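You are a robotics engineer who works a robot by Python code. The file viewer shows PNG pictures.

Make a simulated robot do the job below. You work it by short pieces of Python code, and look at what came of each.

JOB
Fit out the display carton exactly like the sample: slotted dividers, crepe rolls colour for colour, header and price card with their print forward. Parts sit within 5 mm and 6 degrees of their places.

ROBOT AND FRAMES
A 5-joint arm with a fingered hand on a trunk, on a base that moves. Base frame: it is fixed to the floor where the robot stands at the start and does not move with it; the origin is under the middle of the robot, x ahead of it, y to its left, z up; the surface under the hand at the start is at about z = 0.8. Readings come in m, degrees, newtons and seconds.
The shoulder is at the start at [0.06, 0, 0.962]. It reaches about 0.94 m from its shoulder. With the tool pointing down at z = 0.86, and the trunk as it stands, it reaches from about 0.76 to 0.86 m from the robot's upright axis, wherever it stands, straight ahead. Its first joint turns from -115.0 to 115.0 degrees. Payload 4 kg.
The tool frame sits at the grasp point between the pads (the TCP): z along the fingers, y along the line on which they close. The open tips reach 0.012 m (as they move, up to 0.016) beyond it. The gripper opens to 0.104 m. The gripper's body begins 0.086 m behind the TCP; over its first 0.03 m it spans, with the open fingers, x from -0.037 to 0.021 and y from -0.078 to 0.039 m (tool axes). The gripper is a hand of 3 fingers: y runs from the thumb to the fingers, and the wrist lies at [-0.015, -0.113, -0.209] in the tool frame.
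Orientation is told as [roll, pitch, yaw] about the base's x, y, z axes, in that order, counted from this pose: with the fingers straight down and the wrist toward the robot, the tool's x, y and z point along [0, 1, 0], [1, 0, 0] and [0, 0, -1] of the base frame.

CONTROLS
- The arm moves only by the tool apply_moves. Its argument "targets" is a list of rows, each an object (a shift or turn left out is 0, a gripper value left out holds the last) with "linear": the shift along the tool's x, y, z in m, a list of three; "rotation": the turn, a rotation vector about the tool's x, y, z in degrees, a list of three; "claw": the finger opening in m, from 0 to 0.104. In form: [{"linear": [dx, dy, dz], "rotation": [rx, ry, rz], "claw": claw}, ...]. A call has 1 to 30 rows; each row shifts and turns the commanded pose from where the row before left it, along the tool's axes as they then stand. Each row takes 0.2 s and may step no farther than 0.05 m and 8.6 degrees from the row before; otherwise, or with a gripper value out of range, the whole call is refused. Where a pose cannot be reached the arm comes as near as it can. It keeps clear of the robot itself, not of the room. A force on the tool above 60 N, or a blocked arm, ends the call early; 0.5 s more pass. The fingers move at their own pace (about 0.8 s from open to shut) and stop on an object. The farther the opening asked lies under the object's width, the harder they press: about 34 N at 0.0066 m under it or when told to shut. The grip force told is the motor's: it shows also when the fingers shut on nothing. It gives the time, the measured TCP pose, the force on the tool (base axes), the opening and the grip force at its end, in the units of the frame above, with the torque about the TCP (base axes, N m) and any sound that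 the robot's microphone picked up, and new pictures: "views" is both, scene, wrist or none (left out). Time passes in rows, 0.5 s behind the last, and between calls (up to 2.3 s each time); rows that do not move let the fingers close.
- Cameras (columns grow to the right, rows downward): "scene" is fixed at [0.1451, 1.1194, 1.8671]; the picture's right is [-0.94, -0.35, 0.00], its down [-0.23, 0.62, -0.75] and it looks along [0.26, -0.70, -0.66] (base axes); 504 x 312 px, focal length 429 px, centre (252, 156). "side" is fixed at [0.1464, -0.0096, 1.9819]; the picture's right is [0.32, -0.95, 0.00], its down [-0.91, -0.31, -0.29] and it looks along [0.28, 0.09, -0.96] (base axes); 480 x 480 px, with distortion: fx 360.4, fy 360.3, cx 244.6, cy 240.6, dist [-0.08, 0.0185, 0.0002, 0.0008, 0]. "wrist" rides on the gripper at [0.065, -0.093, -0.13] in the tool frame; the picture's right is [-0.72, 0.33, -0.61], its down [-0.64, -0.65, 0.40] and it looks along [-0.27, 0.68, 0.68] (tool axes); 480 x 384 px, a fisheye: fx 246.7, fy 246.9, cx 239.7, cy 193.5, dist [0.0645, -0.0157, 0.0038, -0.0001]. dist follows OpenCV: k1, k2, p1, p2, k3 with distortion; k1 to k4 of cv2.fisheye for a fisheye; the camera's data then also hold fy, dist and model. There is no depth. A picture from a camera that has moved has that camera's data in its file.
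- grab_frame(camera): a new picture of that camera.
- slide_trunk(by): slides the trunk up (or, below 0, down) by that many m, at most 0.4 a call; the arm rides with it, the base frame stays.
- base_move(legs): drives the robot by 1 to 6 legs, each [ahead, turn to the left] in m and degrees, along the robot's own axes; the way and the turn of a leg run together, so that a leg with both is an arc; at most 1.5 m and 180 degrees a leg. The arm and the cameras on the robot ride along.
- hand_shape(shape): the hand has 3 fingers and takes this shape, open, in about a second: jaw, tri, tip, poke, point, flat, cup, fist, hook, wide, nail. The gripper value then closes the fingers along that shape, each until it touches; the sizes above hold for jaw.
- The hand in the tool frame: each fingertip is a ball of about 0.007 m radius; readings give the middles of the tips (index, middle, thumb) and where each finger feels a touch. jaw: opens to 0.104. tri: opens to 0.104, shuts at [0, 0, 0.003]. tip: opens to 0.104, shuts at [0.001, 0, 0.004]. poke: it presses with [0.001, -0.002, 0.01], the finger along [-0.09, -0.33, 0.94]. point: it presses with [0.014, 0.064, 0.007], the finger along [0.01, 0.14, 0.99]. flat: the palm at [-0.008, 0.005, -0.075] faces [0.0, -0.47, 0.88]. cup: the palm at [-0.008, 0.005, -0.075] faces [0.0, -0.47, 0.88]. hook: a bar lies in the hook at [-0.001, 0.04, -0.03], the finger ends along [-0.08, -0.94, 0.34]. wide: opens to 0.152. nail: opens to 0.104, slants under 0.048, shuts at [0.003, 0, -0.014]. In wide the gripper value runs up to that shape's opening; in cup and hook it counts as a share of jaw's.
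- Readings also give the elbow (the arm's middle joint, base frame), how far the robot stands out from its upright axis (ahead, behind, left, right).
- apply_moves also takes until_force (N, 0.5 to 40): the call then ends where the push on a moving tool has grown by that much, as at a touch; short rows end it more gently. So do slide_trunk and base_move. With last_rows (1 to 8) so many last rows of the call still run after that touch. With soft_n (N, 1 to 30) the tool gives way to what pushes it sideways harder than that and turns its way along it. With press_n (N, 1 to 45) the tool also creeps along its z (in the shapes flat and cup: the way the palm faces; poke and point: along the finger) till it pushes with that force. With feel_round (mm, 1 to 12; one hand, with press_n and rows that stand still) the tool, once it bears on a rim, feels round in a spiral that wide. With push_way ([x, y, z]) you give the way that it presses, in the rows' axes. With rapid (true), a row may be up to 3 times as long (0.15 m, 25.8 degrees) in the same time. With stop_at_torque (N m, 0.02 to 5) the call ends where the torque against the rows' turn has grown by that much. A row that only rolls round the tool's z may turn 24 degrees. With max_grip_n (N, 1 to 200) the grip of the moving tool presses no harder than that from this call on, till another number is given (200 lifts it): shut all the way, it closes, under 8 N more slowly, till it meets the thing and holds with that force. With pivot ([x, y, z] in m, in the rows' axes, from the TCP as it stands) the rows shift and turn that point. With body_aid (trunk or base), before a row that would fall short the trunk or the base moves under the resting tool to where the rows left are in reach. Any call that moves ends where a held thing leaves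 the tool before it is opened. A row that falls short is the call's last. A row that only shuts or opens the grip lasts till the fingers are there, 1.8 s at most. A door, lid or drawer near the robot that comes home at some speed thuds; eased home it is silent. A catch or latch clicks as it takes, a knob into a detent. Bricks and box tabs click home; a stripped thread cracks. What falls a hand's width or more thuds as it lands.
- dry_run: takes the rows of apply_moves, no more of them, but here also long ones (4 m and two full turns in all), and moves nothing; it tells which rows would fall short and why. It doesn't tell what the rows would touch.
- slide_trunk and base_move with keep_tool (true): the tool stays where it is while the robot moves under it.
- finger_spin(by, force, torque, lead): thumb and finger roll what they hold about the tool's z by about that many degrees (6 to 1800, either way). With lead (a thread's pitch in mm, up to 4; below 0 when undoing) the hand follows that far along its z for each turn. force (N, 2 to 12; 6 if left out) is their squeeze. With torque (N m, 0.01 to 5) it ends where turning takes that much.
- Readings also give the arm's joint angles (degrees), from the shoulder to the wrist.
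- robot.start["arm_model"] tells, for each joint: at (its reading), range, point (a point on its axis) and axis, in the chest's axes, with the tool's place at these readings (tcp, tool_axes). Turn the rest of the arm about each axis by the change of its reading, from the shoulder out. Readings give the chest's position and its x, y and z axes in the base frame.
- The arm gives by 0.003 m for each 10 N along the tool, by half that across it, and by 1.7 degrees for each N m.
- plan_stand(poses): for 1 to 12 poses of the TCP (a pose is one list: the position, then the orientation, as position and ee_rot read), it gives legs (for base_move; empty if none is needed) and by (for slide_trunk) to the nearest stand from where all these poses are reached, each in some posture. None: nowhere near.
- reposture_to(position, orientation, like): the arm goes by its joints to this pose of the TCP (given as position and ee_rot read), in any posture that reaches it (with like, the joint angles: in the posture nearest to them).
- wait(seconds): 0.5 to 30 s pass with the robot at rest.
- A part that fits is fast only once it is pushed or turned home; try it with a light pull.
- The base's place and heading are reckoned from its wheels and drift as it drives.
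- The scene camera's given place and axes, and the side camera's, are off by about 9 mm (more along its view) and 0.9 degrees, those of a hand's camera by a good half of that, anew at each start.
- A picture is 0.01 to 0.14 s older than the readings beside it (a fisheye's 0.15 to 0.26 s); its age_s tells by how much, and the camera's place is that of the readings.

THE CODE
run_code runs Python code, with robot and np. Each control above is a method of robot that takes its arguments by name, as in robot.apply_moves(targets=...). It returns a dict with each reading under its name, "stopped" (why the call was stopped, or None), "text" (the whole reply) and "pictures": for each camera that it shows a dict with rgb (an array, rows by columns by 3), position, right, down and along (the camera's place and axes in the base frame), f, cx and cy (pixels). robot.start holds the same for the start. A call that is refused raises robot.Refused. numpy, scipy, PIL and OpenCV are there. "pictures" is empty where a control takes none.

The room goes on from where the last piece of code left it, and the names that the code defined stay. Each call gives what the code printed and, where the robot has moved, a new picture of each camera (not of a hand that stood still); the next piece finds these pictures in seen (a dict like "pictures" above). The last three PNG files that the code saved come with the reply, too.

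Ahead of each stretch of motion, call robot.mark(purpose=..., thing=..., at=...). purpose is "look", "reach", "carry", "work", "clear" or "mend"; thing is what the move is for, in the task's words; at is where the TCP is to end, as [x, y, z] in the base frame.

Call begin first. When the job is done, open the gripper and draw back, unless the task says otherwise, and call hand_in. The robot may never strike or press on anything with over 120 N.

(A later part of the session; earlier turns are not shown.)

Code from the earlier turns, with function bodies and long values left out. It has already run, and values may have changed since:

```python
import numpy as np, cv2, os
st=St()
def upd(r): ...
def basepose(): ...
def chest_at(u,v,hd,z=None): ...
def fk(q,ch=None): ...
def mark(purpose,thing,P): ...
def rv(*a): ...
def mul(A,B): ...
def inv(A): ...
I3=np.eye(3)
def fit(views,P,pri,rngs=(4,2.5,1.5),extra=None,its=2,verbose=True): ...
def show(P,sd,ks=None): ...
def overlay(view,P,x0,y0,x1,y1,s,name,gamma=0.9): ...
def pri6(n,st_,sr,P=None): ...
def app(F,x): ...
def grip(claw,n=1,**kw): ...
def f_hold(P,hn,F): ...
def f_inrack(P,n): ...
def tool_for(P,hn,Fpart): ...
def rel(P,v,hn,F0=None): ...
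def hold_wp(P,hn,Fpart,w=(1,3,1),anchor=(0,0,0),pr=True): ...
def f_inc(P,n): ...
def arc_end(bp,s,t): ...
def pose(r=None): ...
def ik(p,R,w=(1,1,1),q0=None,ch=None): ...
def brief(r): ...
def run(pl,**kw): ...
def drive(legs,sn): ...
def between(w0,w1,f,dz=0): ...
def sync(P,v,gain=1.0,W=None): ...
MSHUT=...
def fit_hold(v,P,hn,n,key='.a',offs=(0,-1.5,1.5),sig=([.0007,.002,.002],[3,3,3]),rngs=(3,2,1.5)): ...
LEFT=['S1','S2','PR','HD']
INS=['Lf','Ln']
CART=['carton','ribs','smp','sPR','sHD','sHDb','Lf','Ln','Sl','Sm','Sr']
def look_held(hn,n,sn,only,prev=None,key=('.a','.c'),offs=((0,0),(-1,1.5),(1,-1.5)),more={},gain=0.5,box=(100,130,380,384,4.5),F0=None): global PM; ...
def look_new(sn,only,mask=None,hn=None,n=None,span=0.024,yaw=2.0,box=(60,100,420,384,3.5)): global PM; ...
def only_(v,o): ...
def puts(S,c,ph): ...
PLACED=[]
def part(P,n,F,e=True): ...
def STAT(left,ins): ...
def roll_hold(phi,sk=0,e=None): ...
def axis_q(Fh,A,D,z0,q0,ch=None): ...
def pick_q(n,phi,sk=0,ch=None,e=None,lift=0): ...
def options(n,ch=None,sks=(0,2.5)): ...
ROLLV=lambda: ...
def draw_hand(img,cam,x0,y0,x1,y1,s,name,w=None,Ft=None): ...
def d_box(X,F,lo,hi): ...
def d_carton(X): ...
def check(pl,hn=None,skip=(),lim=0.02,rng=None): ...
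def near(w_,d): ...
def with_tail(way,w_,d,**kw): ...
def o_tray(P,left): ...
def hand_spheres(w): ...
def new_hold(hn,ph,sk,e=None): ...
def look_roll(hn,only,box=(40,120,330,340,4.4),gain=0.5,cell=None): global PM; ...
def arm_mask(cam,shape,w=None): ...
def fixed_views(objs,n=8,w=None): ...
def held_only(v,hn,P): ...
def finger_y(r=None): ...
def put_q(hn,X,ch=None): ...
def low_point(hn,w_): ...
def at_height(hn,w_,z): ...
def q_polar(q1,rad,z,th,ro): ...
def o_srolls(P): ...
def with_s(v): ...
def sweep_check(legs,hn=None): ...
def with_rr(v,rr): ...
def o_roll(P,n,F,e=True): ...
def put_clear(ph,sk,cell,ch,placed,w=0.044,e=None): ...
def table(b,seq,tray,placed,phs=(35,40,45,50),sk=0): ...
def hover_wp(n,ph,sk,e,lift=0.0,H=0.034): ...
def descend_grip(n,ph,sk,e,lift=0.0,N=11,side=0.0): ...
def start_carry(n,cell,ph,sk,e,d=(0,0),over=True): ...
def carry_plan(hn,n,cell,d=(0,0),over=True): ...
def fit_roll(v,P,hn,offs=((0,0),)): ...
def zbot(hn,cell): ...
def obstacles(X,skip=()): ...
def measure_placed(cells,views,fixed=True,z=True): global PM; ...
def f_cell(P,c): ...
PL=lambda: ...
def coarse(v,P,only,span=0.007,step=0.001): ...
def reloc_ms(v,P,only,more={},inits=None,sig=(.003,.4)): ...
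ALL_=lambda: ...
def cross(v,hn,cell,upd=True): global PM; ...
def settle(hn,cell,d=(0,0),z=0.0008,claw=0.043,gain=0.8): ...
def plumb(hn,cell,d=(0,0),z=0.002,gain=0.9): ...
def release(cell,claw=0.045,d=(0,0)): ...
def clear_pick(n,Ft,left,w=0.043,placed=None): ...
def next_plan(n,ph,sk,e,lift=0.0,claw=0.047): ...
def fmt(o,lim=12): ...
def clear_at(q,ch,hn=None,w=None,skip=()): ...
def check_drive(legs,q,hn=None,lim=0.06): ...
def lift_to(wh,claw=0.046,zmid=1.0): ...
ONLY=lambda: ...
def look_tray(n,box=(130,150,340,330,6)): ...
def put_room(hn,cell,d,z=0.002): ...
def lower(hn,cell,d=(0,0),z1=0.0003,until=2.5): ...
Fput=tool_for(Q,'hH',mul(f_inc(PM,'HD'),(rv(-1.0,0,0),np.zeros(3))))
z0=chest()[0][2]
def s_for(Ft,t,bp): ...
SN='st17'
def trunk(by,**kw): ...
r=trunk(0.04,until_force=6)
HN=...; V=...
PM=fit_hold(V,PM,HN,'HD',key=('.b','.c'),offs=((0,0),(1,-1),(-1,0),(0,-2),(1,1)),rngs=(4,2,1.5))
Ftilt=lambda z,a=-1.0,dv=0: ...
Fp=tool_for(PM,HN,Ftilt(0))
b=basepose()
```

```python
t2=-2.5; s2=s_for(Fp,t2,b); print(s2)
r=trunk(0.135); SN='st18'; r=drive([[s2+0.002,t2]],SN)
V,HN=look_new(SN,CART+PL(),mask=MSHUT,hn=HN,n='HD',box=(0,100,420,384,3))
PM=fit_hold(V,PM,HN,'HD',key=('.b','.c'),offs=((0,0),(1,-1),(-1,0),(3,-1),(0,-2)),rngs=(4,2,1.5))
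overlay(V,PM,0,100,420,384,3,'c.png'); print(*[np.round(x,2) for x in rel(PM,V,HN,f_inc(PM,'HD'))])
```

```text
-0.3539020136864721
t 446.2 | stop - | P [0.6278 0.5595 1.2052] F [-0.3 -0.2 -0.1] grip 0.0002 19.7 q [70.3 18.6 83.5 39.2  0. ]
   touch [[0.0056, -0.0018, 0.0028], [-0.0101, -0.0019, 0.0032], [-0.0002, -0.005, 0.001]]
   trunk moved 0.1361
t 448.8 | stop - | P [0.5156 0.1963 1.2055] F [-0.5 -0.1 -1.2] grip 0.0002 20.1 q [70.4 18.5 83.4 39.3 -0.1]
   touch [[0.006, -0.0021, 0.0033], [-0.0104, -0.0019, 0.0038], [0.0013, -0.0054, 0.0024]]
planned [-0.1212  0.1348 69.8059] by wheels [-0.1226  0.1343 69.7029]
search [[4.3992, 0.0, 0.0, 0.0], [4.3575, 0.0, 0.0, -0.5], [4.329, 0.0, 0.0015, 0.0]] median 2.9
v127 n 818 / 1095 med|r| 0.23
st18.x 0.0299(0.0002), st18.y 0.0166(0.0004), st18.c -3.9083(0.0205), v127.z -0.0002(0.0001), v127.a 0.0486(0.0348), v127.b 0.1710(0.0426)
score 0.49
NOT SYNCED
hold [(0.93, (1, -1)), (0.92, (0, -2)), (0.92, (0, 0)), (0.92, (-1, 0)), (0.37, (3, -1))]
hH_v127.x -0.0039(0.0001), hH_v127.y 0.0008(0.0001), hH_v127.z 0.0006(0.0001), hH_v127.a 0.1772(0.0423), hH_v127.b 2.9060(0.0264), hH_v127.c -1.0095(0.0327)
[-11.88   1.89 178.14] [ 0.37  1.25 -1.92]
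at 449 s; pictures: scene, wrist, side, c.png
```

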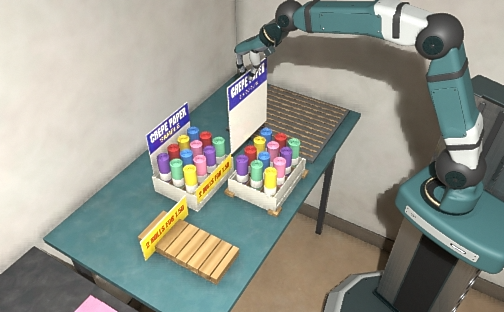

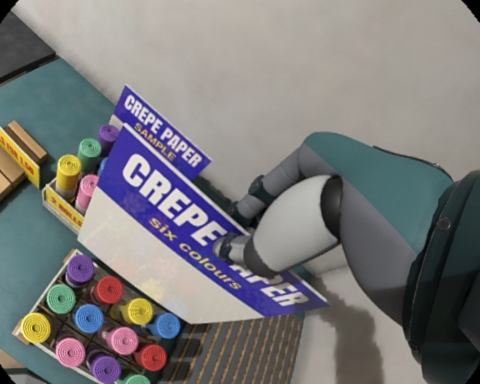

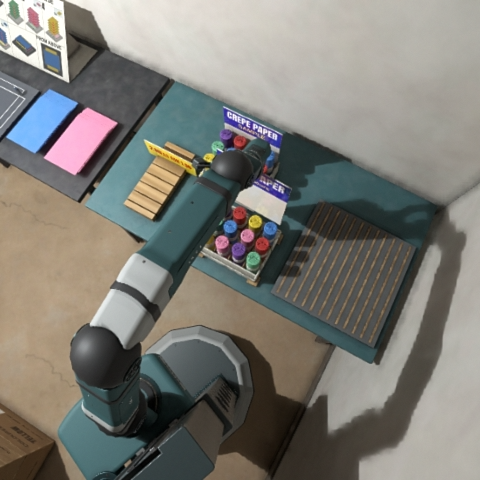

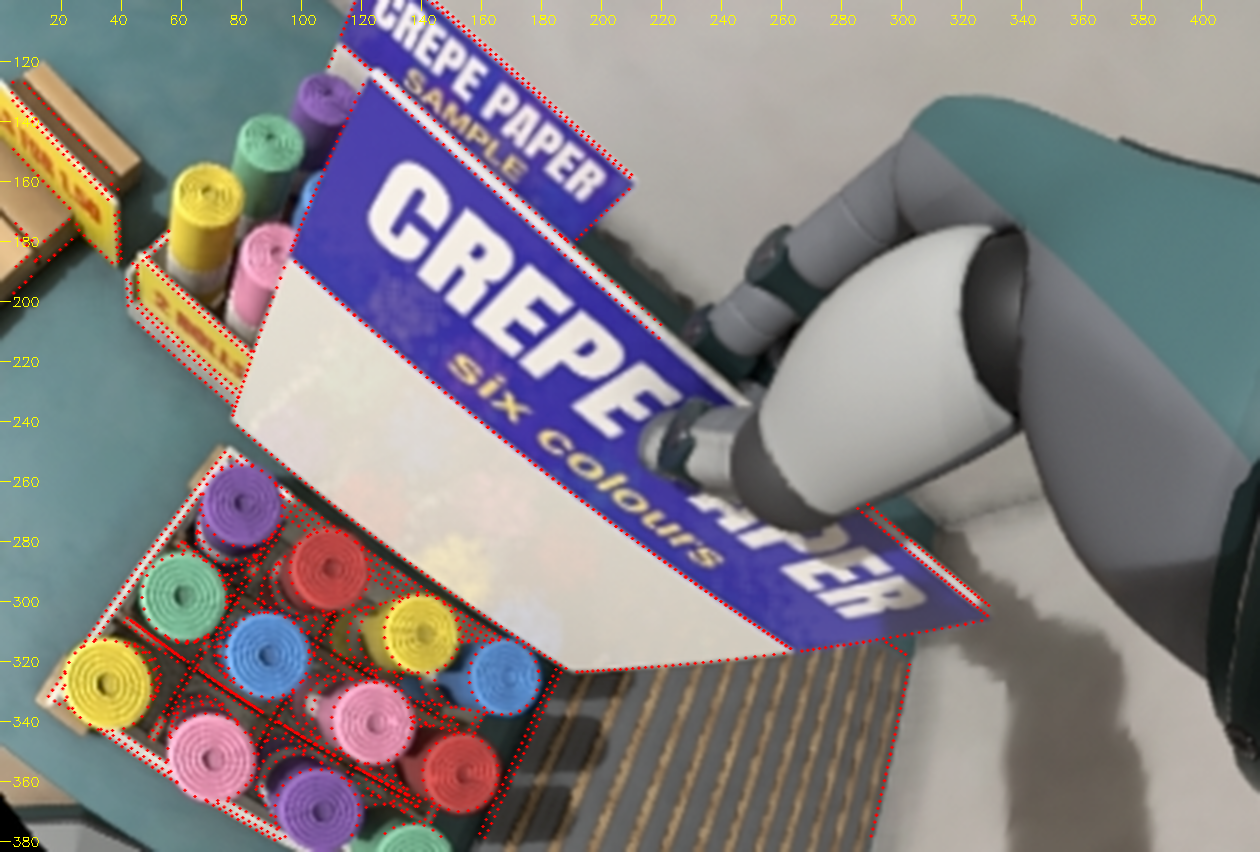

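```python
Q=reloc_ms(V,PM,['carton','smp','sPR','sHD','sHDb','rack','PR'])
print(*[np.round(x,2) for x in rel(Q,V,HN,f_inc(Q,'HD'))])
overlay(V,Q,0,235,200,384,6,'c.png')
```

```text
reloc [0.71]
hand vs plan [-0.1 -0.4 -1.4] [-0.08  0.04  0.02]
[-11.72   2.43 178.78] [ 0.13  1.34 -1.94]
at 449 s; pictures: c.png
```

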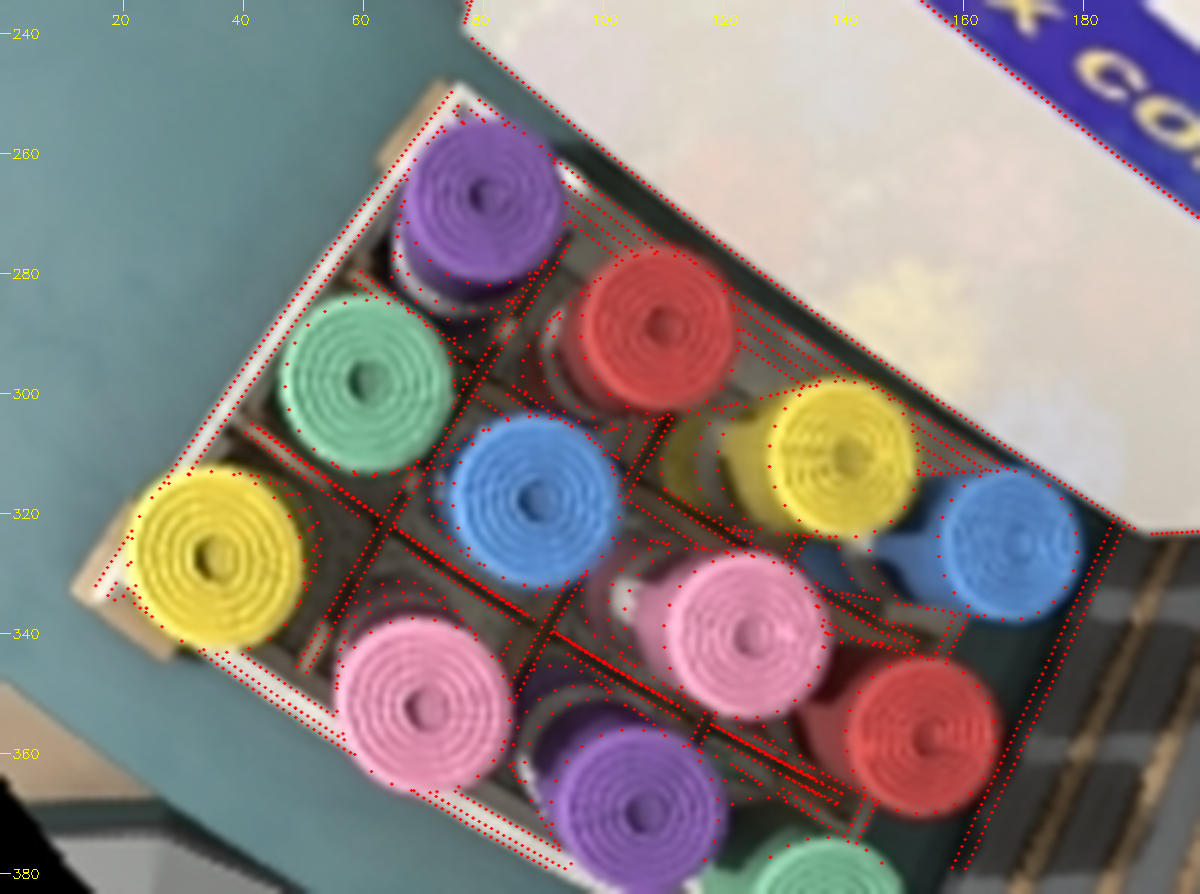

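```python
PM=Q
S_=STAT(list(LEFT),list(INS)); fv=fixed_views(lambda P:S_(P)+[(a,b,False) for a,b,c in part(PM,'HD',f_hold(PM,HN,V['tool'](PM)))])
nm=['carton','smp','sPR','sHD','sHDb','rack','PR']+list(PLACED)
pri={**pri6(V['name'],.002,.3,PM),'cu':(PM['cu'],.001),'cv':(PM['cv'],.001),'cyaw':(PM['cyaw'],.3),'rfz':(PM['rfz'],.0005)}
for c in PLACED: pri.update(pri6('in'+c,[.002,.002,0],0,PM))
Q,sd=fit([only_(V,nm)]+[only_(v,nm+[c+'b' for c in PLACED]) for v in fv],PM,pri,rngs=(2,1.5))
show(Q,sd,['cu','cv','cyaw','rfz']); print(PM['cu'],PM['cv'],PM['cyaw'])
print({c:np.round([Q['in'+c+'.x']*1e3,Q['in'+c+'.y']*1e3],1).tolist() for c in PLACED})
print(*[np.round(x,2) for x in rel(Q,V,HN,f_inc(Q,'HD'))])
overlay(V,Q,0,235,200,384,6,'c.png')
```

```text
v127 n 649 / 735 med|r| 0.18
scene_now n 1358 / 1468 med|r| 0.16
side_now n 906 / 1058 med|r| 0.18
cu 0.4330(0.0001), cv 0.1958(0.0001), cyaw 0.0246(0.0553), rfz 0.0004(0.0001)
0.4328924917387266 0.1957158669378576 0.18982206832289006
{'B1': [1.1, 0.2], 'M1': [-1.4, -1.8], 'B2': [-2.7, -2.6], 'F1': [0.7, 0.7], 'B3': [-0.9, 0.2], 'B4': [-0.5, -0.9], 'M2': [-0.5, -3.4], 'M3': [-0.0, 3.1], 'F2': [3.2, -0.6], 'F3': [-1.3, 0.4], 'M4': [-0.6, -3.8], 'F4': [-0.4, 2.5]}
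[-11.66   2.65 178.48] [ 0.15  1.35 -1.77]
at 449 s; pictures: c.png
```

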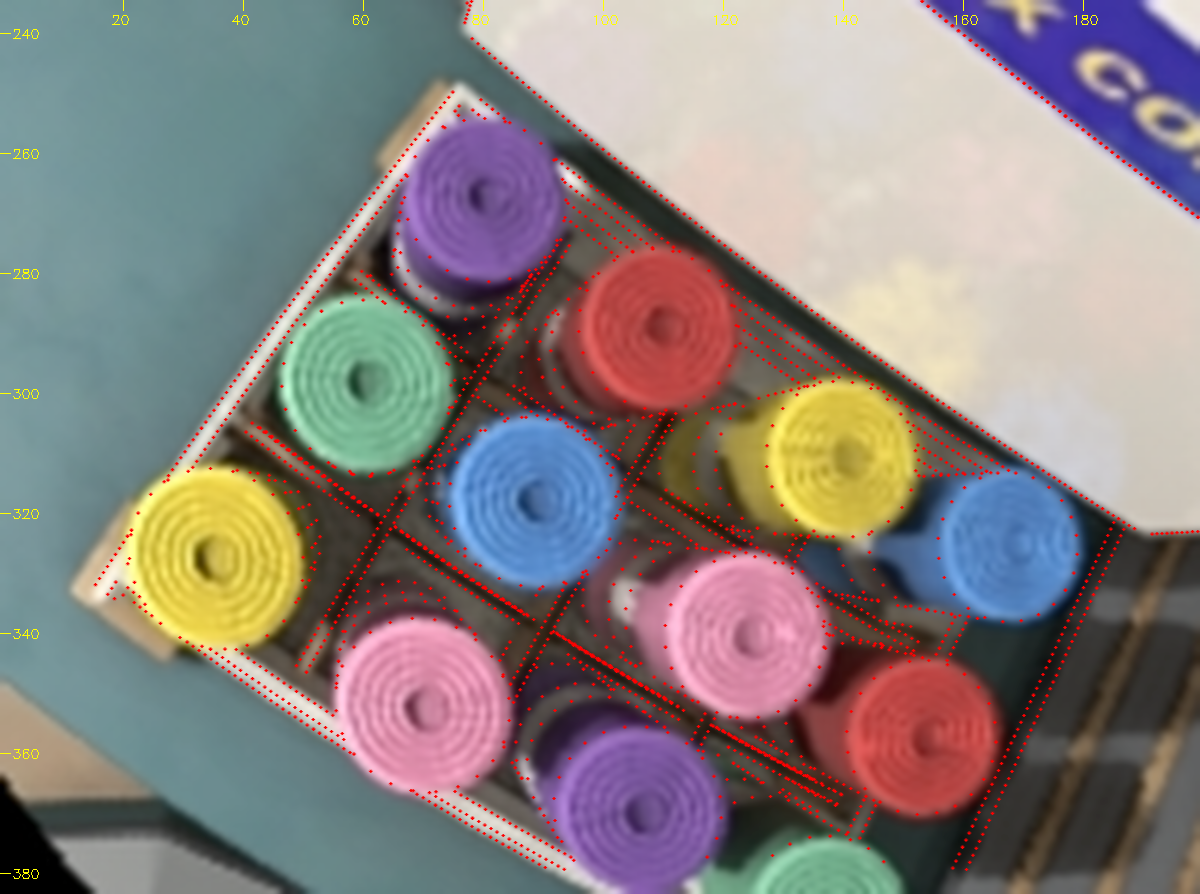

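```python
PM=Q; sync(PM,V,1.0,V['W_'])
def hd_wp(z,du=0.0,dv=-0.0005,pr=True): return hold_wp(PM,HN,mul(f_inc(PM,'HD'),(I3,np.array([du,dv,z]))),w=(0.05,3,3),anchor=(0,0,0),pr=pr)
w1=hd_wp(0.166); w_=(pose()[0],st.q); print(np.round((w1[0]-w_[0])*1e3,1),np.round(w1[1]-w_[1],2))
ws=[between(w_,w1,f) for f in(0.2,0.55,0.85,1)]
r=run(([(p,fk(q)[1]) for p,q in ws],[None]*len(ws),[q for p,q in ws]))
SITE=['carton','smp','sPR','sHD','sHDb','rack','PR']+list(PLACED)
V,HN=look_held(HN,'HD',SN,SITE,key=('.b','.c'),offs=((0,0),(0.7,-0.5)),box=(0,100,420,384,3),F0=f_inc(PM,'HD'))
```

```text
commanded - seen [0. 0. 0.]
  wp [0.5226 0.1994 1.1936] turn err [-1.0769  0.     -0.0002] q [70.1949 19.2416 84.9391 35.8202 -1.998 ] 
[  6.3   2.  -12.4] [-0.3   0.68  1.46 -3.48 -1.91]
t 450.4 | stop - | P [0.5224 0.2003 1.1926] F [-0.5 -0.1 -0.2] grip 0.0004 20.2 q [70.2 19.2 85.  35.9 -1.9]
   touch [[0.0054, -0.0019, 0.0022], [-0.0101, -0.0021, 0.0028], [0.0012, -0.0047, 0.002]]
   err mm [-0.2  0.8 -1. ] deg [ 0.08 -0.02 -0.32] rows 4
reloc [0.61, 0.61, 0.6, 0.6, 0.61]
hand vs plan [-0.7 -0.9 -0.3] [ 0.25  0.01 -0.08]
hold [(0.9, (0, 0)), (0.9, (0.7, -0.5))]
hH_v128.x -0.0039(0.0001), hH_v128.y 0.0009(0.0001), hH_v128.z 0.0006(0.0001), hH_v128.a -0.0088(0.0435), hH_v128.b 2.9812(0.0263), hH_v128.c -1.5805(0.0334)
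  commanded - seen [0.3 0.5 0.2]
REL [ -1.04  -0.85 165.7 ] [-1.    0.08 -0.65]
at 450 s; pictures: scene, wrist, side, c.png
```

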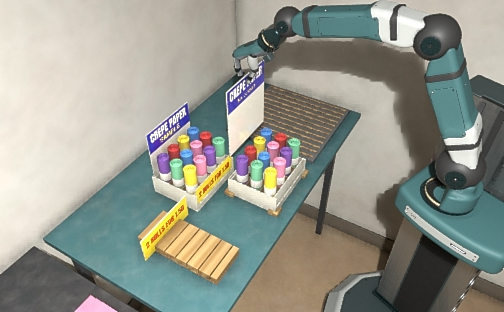

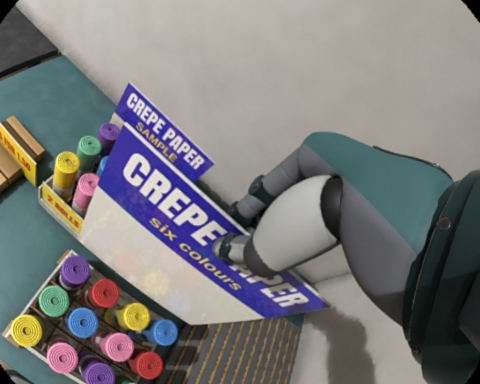

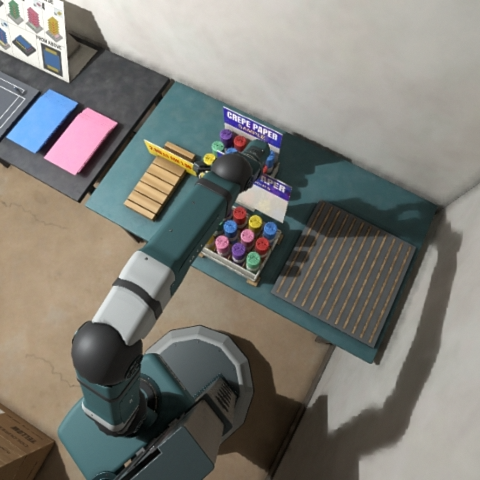

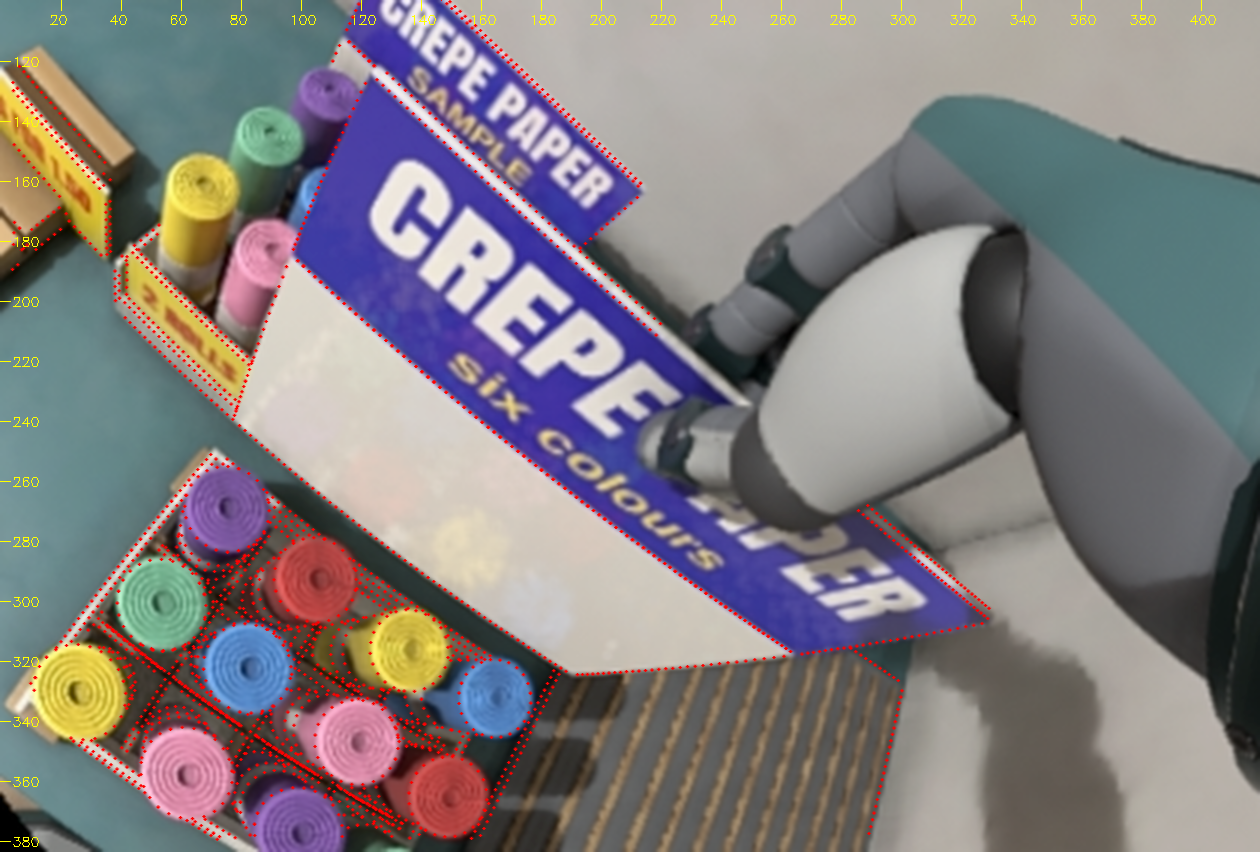

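```python
r=trunk(-0.090)
V,HN=look_held(HN,'HD',SN,SITE,key=('.b','.c'),offs=((0,0),(0.7,-0.5)),box=(30,200,250,384,5.5),F0=f_inc(PM,'HD'))
def corners(P,v,hn,n='HD',F0=None):
    F=mul(inv(F0 or f_inc(P,n)),f_hold(P,hn,v['tool'](P))); print('left',np.round(app(F,[0,P['hw']/2,0])*1e3-[0,P['hw']*500,0],2),'right',np.round(app(F,[0,-P['hw']/2,0])*1e3+[0,P['hw']*500,0],2)); return F
_=corners(PM,V,HN)
```

```text
t 452.1 | stop - | P [0.5224 0.1971 1.1039] F [-0.2 -0.5 -1.3] grip 0.0004 20.4 q [70.3 19.2 85.  35.9 -1.9]
   touch [[0.0061, -0.0018, 0.0033], [-0.0102, -0.0024, 0.0032], [0.0005, -0.0044, 0.0028]]
   trunk moved -0.0906
reloc [0.66]
hand vs plan [-0.5 -1.7  1.4] [-0.07 -0.1  -0.17]
hold [(0.9, (0.7, -0.5)), (0.89, (0, 0))]
hH_v129.x -0.0041(0.0001), hH_v129.y 0.0007(0.0001), hH_v129.z 0.0009(0.0001), hH_v129.a 0.1210(0.0498), hH_v129.b 3.0602(0.0410), hH_v129.c -1.5399(0.0392)
  commanded - seen [-0.1  0.4 -0.1]
REL [-1.16 -2.19 77.  ] [-0.98  0.01 -0.68]
left [ 0.06 -2.21 75.23] right [-2.38 -2.17 78.78]
at 452 s; pictures: scene, wrist, side, c.png
```

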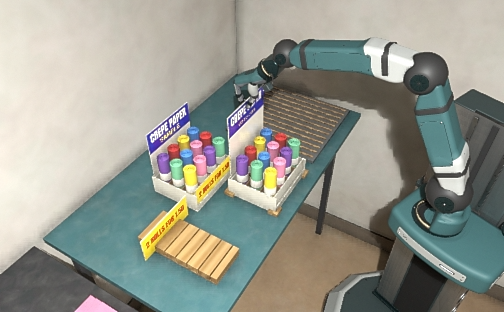

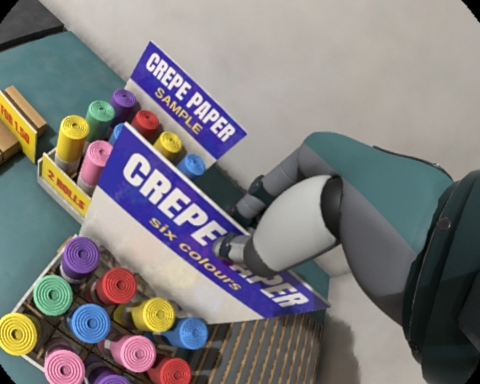

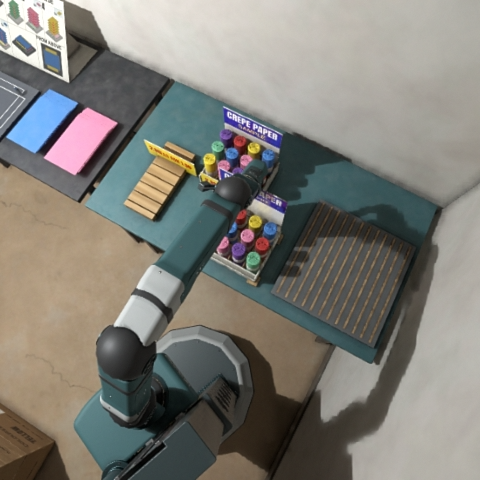

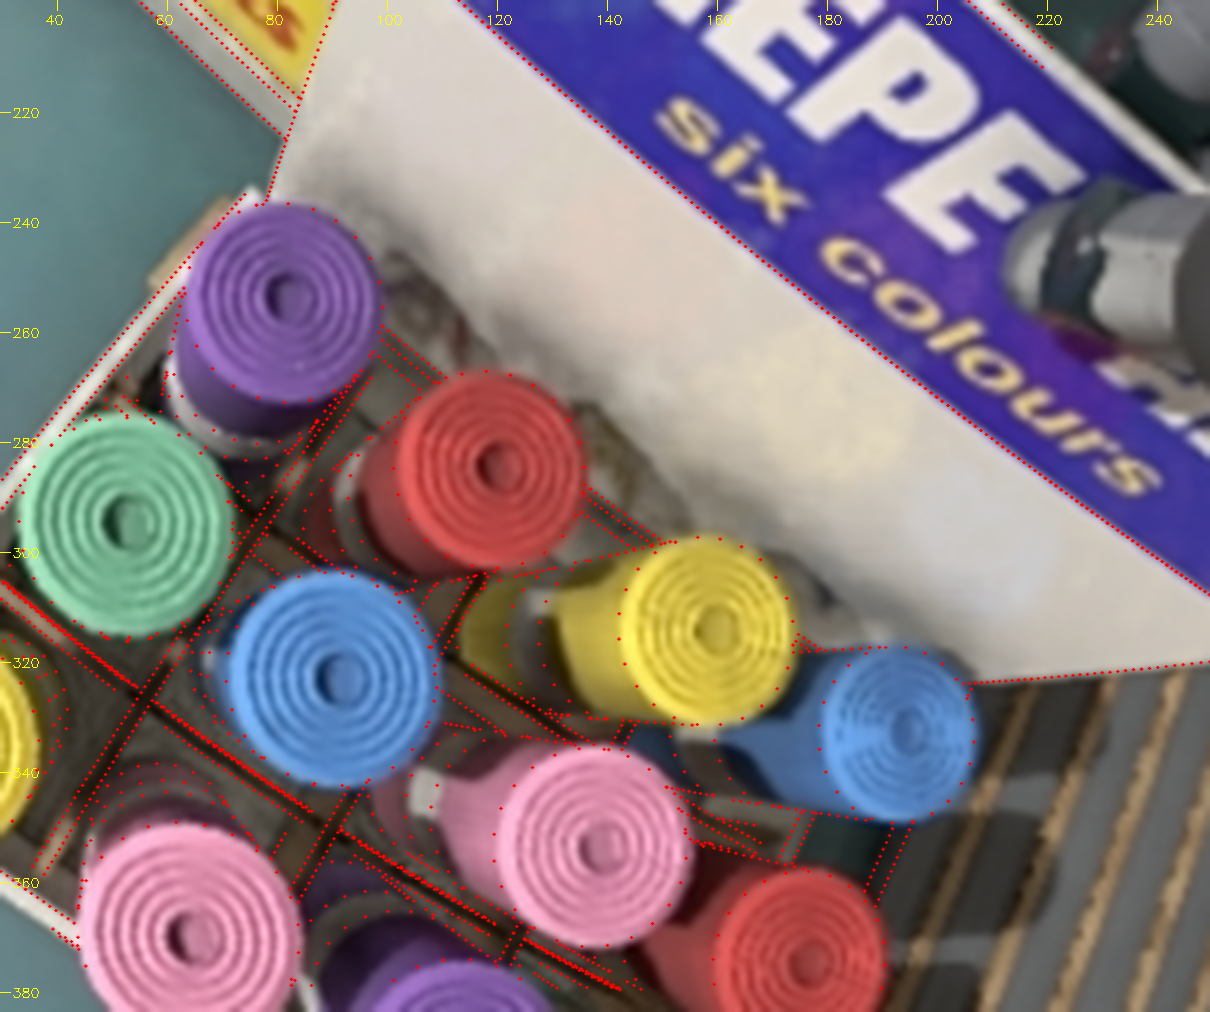

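```python
def cross_card(v,hn,n,site,upd=True,wf=1.0):
    global PM
    S_=STAT(list(LEFT),list(INS)); ob=lambda P:S_(P)+part(P,n,f_hold(P,hn,v['tool'](P)))
    nm=[n,n+'b']; fv=[only_(x,nm+['carton']) for x in fixed_views(ob,n=10)]
    for x in fv: x['w']=wf
    pri={**pri6(v['name'],.002,.3,PM),**pri6(hn,[.0005,.001,.001],[1,1,1],PM)}
    Q,sd=fit([only_(v,nm+site)]+fv,PM,pri,rngs=(2,1.5)); print(*[np.round(x,2) for x in rel(Q,v,hn,f_inc(Q,n))]); corners(Q,v,hn,n)
    Q2,sd=fit(fv,PM,pri6(hn,.002,[1,1,1],PM),rngs=(2,1.5),verbose=False); print('fixed only'); corners(Q2,v,hn,n)
    if upd: PM=Q
    return fv
fv=cross_card(V,HN,'HD',SITE)
overlay(fv[0],PM,215,80,300,200,9,'a.png'); overlay(fv[1],PM,205,170,300,250,11,'b.png')
```

```text
v129 n 902 / 958 med|r| 0.14
scene_now n 324 / 357 med|r| 0.14
side_now n 223 / 261 med|r| 0.28
[-1.14 -2.42 76.27] [-1.01 -0.05 -0.74]
left [ 0.2  -2.44 74.44] right [-2.48 -2.39 78.09]
fixed only
left [ 1.13 -3.71 72.68] right [-2.78 -3.63 77.34]
at 452 s; pictures: a.png, b.png
```

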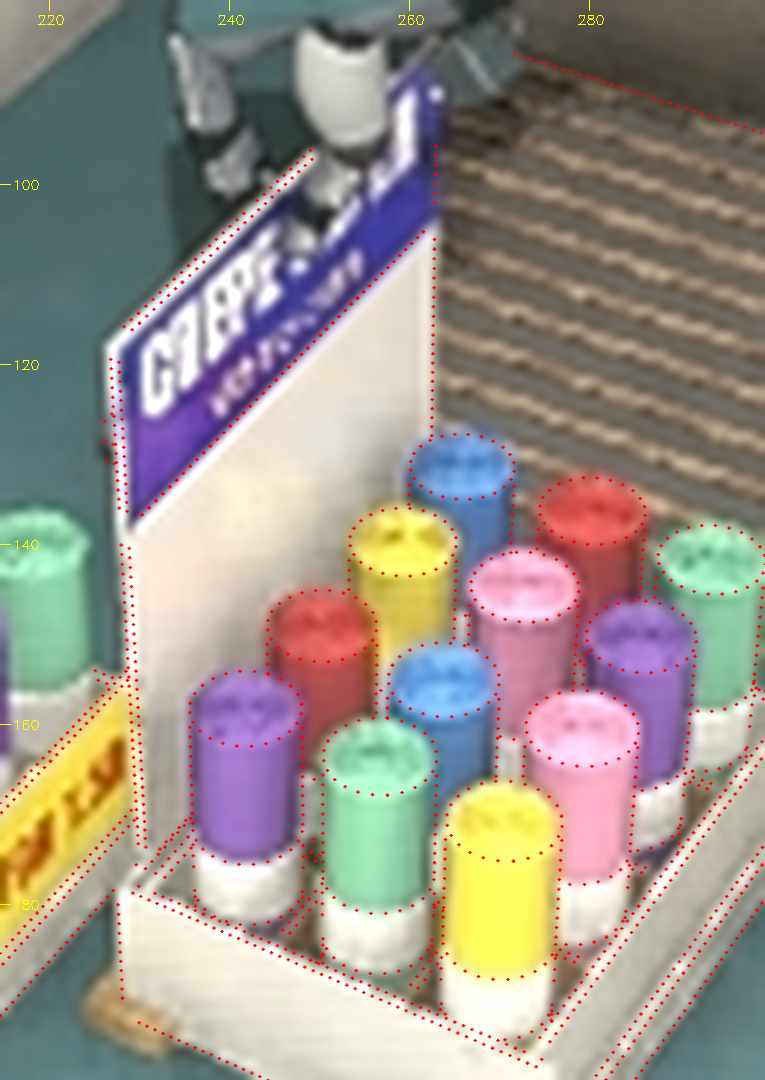

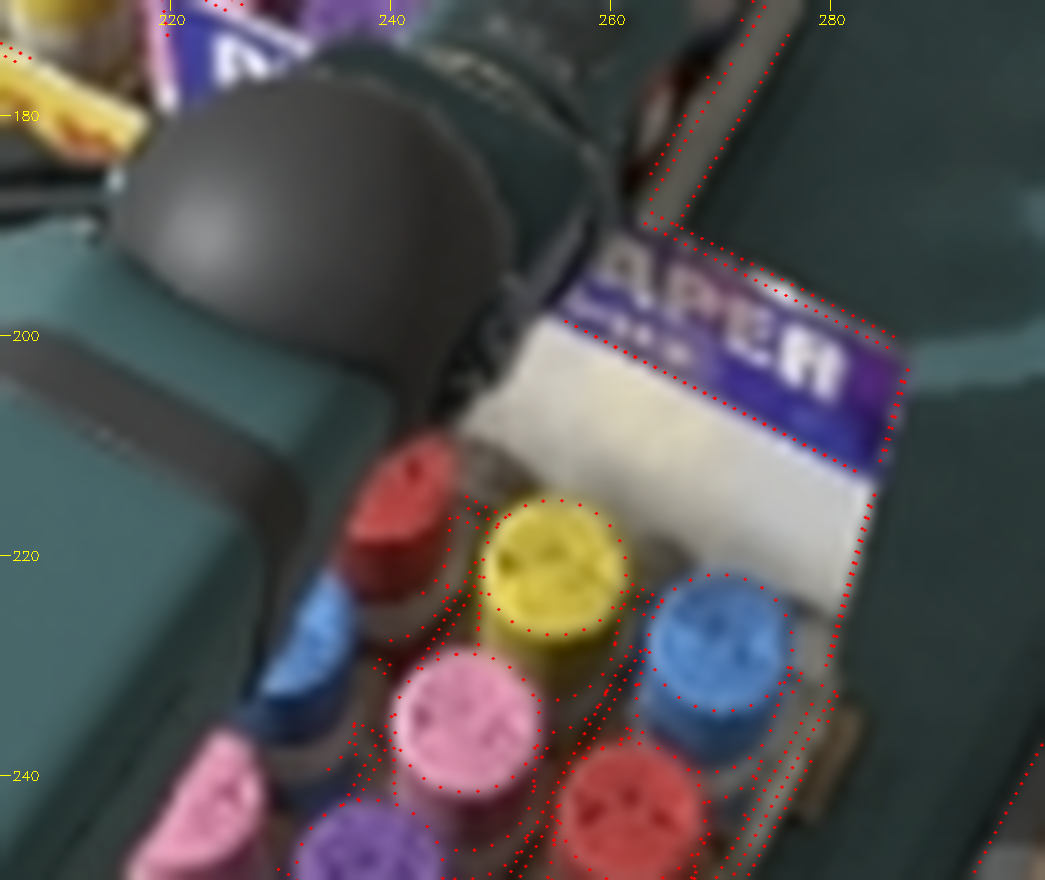

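```python
sync(PM,V,0.5,V['W_']); PM[HN+'.c']-=0.1
w1=hd_wp(0.0735,du=-0.0001,dv=-0.0002); w_=(pose()[0],st.q); print(np.round((w1[0]-w_[0])*1e3,1),np.round(w1[1]-w_[1],2))
ws=[between(w_,w1,f) for f in(0.35,0.75,1)]
r=run(([(p,fk(q)[1]) for p,q in ws],[None]*len(ws),[q for p,q in ws]),until_force=2.5)
V,HN=look_held(HN,'HD',SN,SITE,key=('.b','.c'),offs=((0,0),(0.7,-0.5)),box=(30,200,250,384,3),F0=f_inc(PM,'HD')); corners(PM,V,HN)
fv=cross_card(V,HN,'HD',SITE); overlay(fv[0],PM,215,150,265,200,18,'a.png'); overlay(fv[1],PM,255,205,300,250,18,'b.png')
```

```text
commanded - seen [-0.   0.2 -0.1]
  wp [0.5225 0.2011 1.1011] turn err [-1.3893  0.     -0.0003] q [69.9273 19.562  84.8952 35.6224 -2.4721] 
[ 1.3  3.7 -2.7] [-0.38  0.35 -0.08 -0.21 -0.58]
t 453.2 | stop - | P [0.5225 0.2015 1.1006] F [-0.4  0.2  0. ] grip 0.0004 20.1 q [69.9 19.4 85.1 35.5 -2.6]
   touch [[0.006, -0.0022, 0.003], [-0.01, -0.0021, 0.0029], [0.0011, -0.0058, 0.0021]]
   err mm [ 0.   0.4 -0.5] deg [-0.24  0.18  0.04] rows 3
reloc [0.66]
hand vs plan [-0.7 -0.6 -1.3] [-0.14  0.19  0.03]
hold [(0.89, (0.7, -0.5)), (0.88, (0, 0))]
hH_v130.x -0.0041(0.0001), hH_v130.y 0.0006(0.0001), hH_v130.z 0.0008(0.0001), hH_v130.a 0.1284(0.0516), hH_v130.b 2.8489(0.0410), hH_v130.c -1.5600(0.0401)
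  commanded - seen [ 0.3 -0.2  0.1]
REL [-0.67 -0.97 72.42] [-1.43 -0.09  0.19]
left [-1.02 -1.01 69.84] right [-0.32 -0.94 74.99]
v130 n 916 / 966 med|r| 0.13
scene_now n 326 / 351 med|r| 0.14
side_now n 210 / 258 med|r| 0.18
[-0.71 -1.1  72.18] [-1.59 -0.    0.06]
left [-0.82 -1.14 69.31] right [-0.61 -1.06 75.06]
fixed only
left [ 0.09 -0.8  68.25] right [-0.58 -0.71 74.27]
at 453 s; pictures: scene, wrist, side, c.png, a.png, b.png
```

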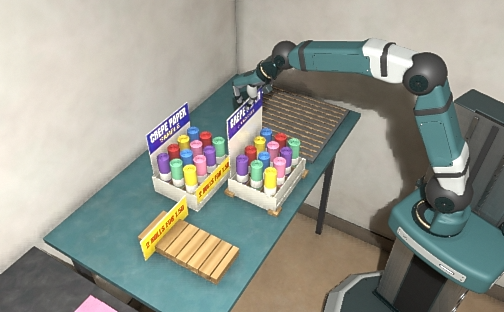

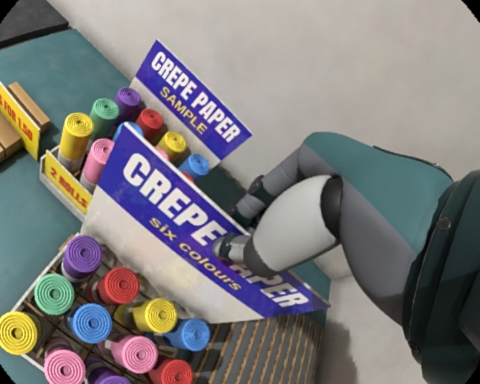

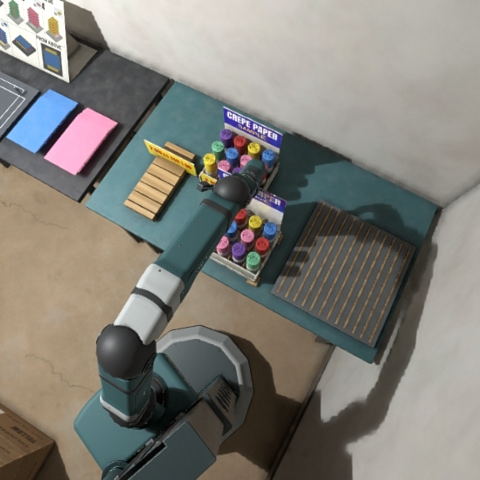

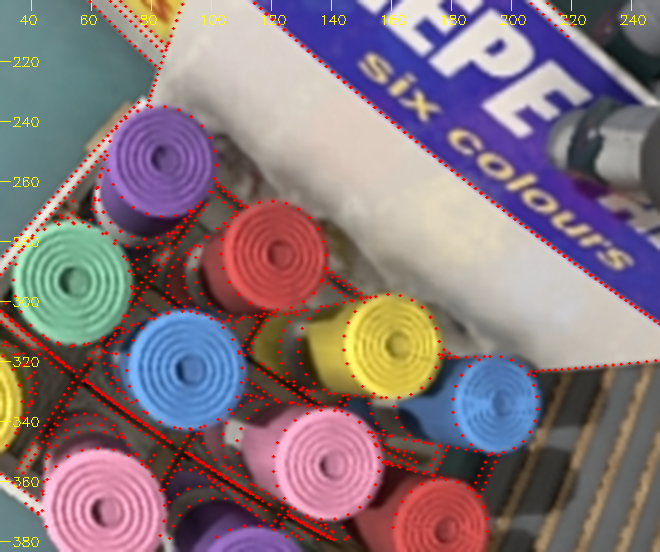

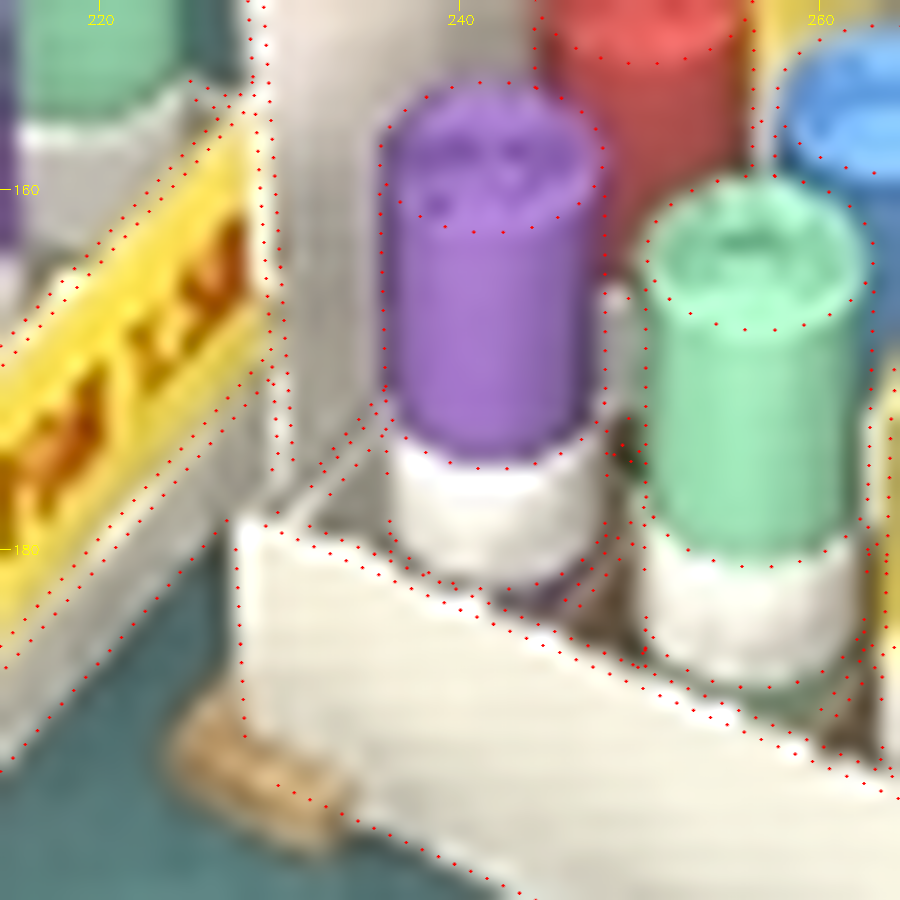

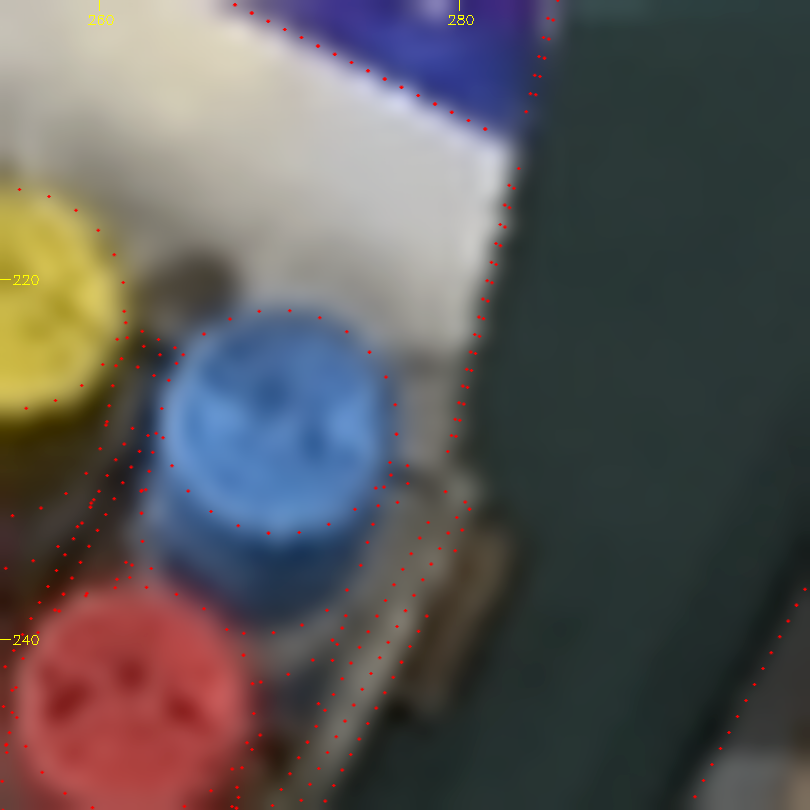

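```python
def nudge(d,**kw):
    p,q=near((pose()[0],st.q),d); return run(([(p,fk(q)[1])],[None],[q]),**kw)
r=nudge([0.0006,0.0005,0])
V,HN=look_held(HN,'HD',SN,SITE,key=('.b','.c'),offs=((0,0),(0.7,-0.5)),box=(30,200,250,384,2),gain=0); corners(PM,V,HN)
fv=cross_card(V,HN,'HD',SITE)
```

```text
t 453.5 | stop - | P [0.5216 0.2002 1.0996] F [-0.2 -0.5 -0.4] grip 0.0004 19.8 q [69.9 19.4 85.2 35.5 -2.6]
   touch [[0.0055, -0.0021, 0.0029], [-0.0093, -0.002, 0.0026], [0.0018, -0.0043, 0.0024]]
   err mm [-1.  -0.5 -0.3] deg [-0.15  0.06 -0.16] rows 1
reloc [0.66]
hand vs plan [-0.7  0.  -0.4] [-0.04 -0.03  0.06]
hold [(0.88, (0.7, -0.5)), (0.88, (0, 0))]
hH_v131.x -0.0041(0.0001), hH_v131.y 0.0007(0.0001), hH_v131.z 0.0008(0.0001), hH_v131.a 0.0769(0.0513), hH_v131.b 2.9623(0.0437), hH_v131.c -1.5868(0.0397)
  commanded - seen [1.1 0.6 0.5]
left [-1.29 -0.81 69.52] right [-0.56 -0.74 74.86]
v131 n 912 / 966 med|r| 0.13
scene_now n 326 / 352 med|r| 0.13
side_now n 215 / 261 med|r| 0.21
[-0.96 -0.91 71.94] [-1.57  0.06  0.12]
left [-1.18 -0.95 69.11] right [-0.73 -0.87 74.76]
fixed only
left [-0.46 -1.2  67.94] right [-1.02 -1.12 73.69]
at 454 s; pictures: scene, wrist, side, c.png
```

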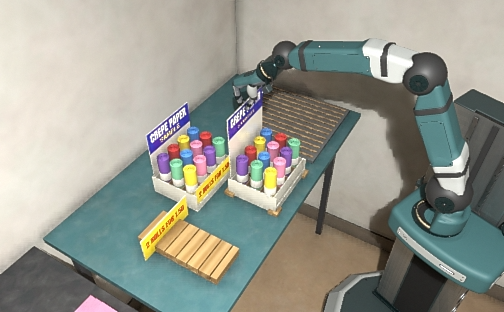

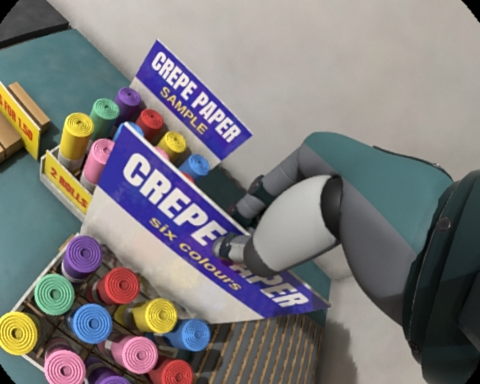

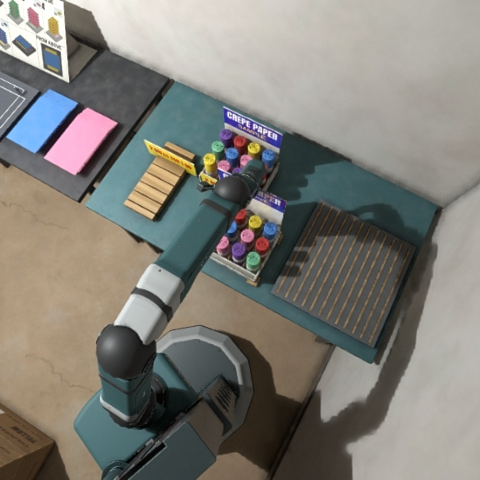

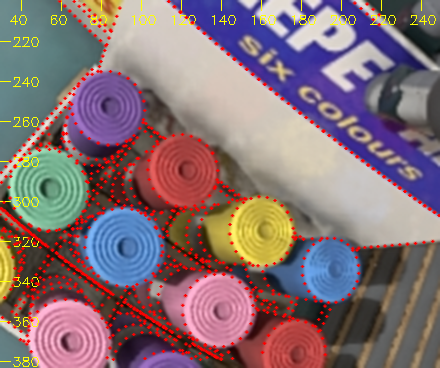

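```python
r=nudge([0.0010,0.0002,0])
V,HN=look_held(HN,'HD',SN,SITE,key=('.b','.c'),offs=((0,0),(0.7,-0.5)),box=(30,200,250,384,2),gain=0); corners(PM,V,HN)
fv=cross_card(V,HN,'HD',SITE)
```

```text
t 454.2 | stop - | P [0.523  0.2018 1.1013] F [ 0.   0.  -0.8] grip 0.0 20.1 q [69.9 19.8 84.5 35.7 -2.6]
   touch [[0.0054, -0.0018, 0.0025], [-0.013, -0.0032, 0.002], [-0.0005, -0.0055, 0.0035]]
   err mm [-1.   0.2  1.2] deg [-0.13  0.11 -0.26] rows 1
reloc [0.67]
hand vs plan [ 0.2 -0.5  0.2] [-0.   -0.   -0.02]
hold [(0.88, (0, 0)), (0.88, (0.7, -0.5))]
hH_v132.x -0.0044(0.0001), hH_v132.y 0.0002(0.0001), hH_v132.z 0.0009(0.0001), hH_v132.a 0.0792(0.0488), hH_v132.b 2.6597(0.0431), hH_v132.c -2.1916(0.0383)
  commanded - seen [-0.1  0.4 -0.4]
left [ 3.03 -0.83 70.32] right [ 1.63 -0.77 75.49]
v132 n 913 / 977 med|r| 0.12
scene_now n 319 / 356 med|r| 0.18
side_now n 227 / 269 med|r| 0.3
[ 2.26 -1.1  72.58] [-1.58 -0.23 -0.55]
left [ 3.25 -1.15 69.73] right [ 1.26 -1.06 75.43]
fixed only
left [ 8.25 -3.14 68.43] right [ 0.9  -2.89 75.48]
at 454 s; pictures: scene, wrist, side, c.png
```

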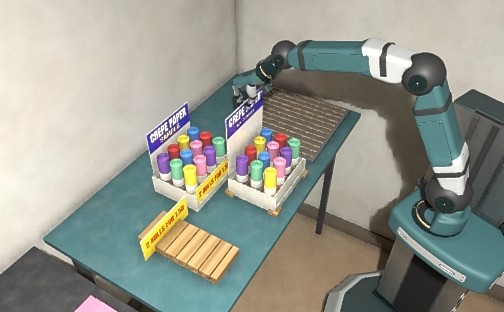

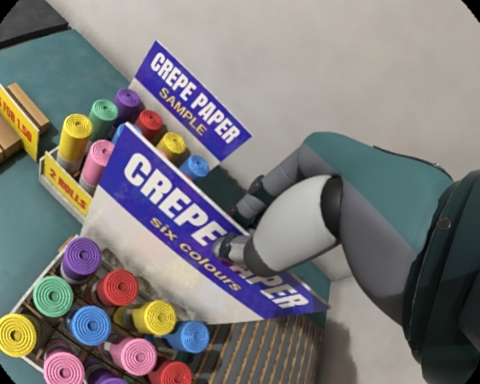

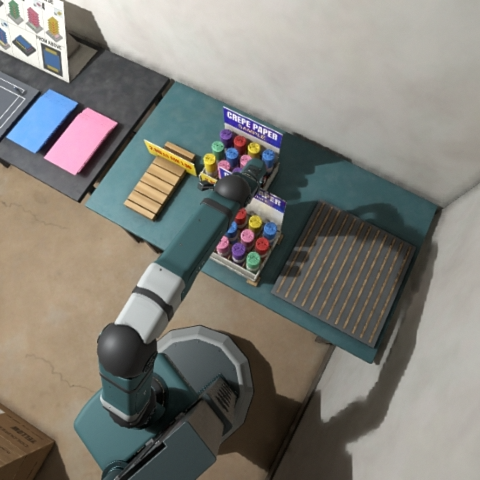

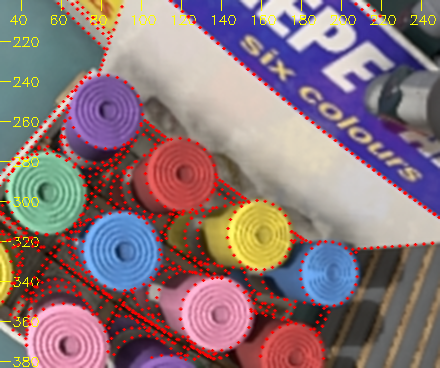

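```python
V,HN=look_held(HN,'HD',SN,SITE,key=('.b','.c'),offs=((0,0),(0.7,-0.5)),box=(30,100,350,384,3.5),gain=0); corners(PM,V,HN)
fv=cross_card(V,HN,'HD',SITE); overlay(fv[0],PM,215,100,265,200,10,'a.png')
```

```text
reloc [0.67]
hand vs plan [ 0.1 -0.4  0.4] [-0.   -0.   -0.04]
hold [(0.88, (0, 0)), (0.88, (0.7, -0.5))]
hH_v133.x -0.0044(0.0001), hH_v133.y 0.0002(0.0001), hH_v133.z 0.0009(0.0001), hH_v133.a 0.0859(0.0489), hH_v133.b 2.6463(0.0424), hH_v133.c -2.1867(0.0383)
  commanded - seen [-0.1  0.4 -0.4]
left [ 3.04 -0.83 70.35] right [ 1.66 -0.76 75.5 ]
v133 n 911 / 977 med|r| 0.13
scene_now n 322 / 356 med|r| 0.18
side_now n 226 / 269 med|r| 0.3
[ 2.33 -1.06 72.62] [-1.56 -0.28 -0.53]
left [ 3.29 -1.1  69.82] right [ 1.37 -1.02 75.42]
fixed only
left [ 8.48 -3.09 68.73] right [ 1.04 -2.84 75.71]
at 454 s; pictures: c.png, a.png
```

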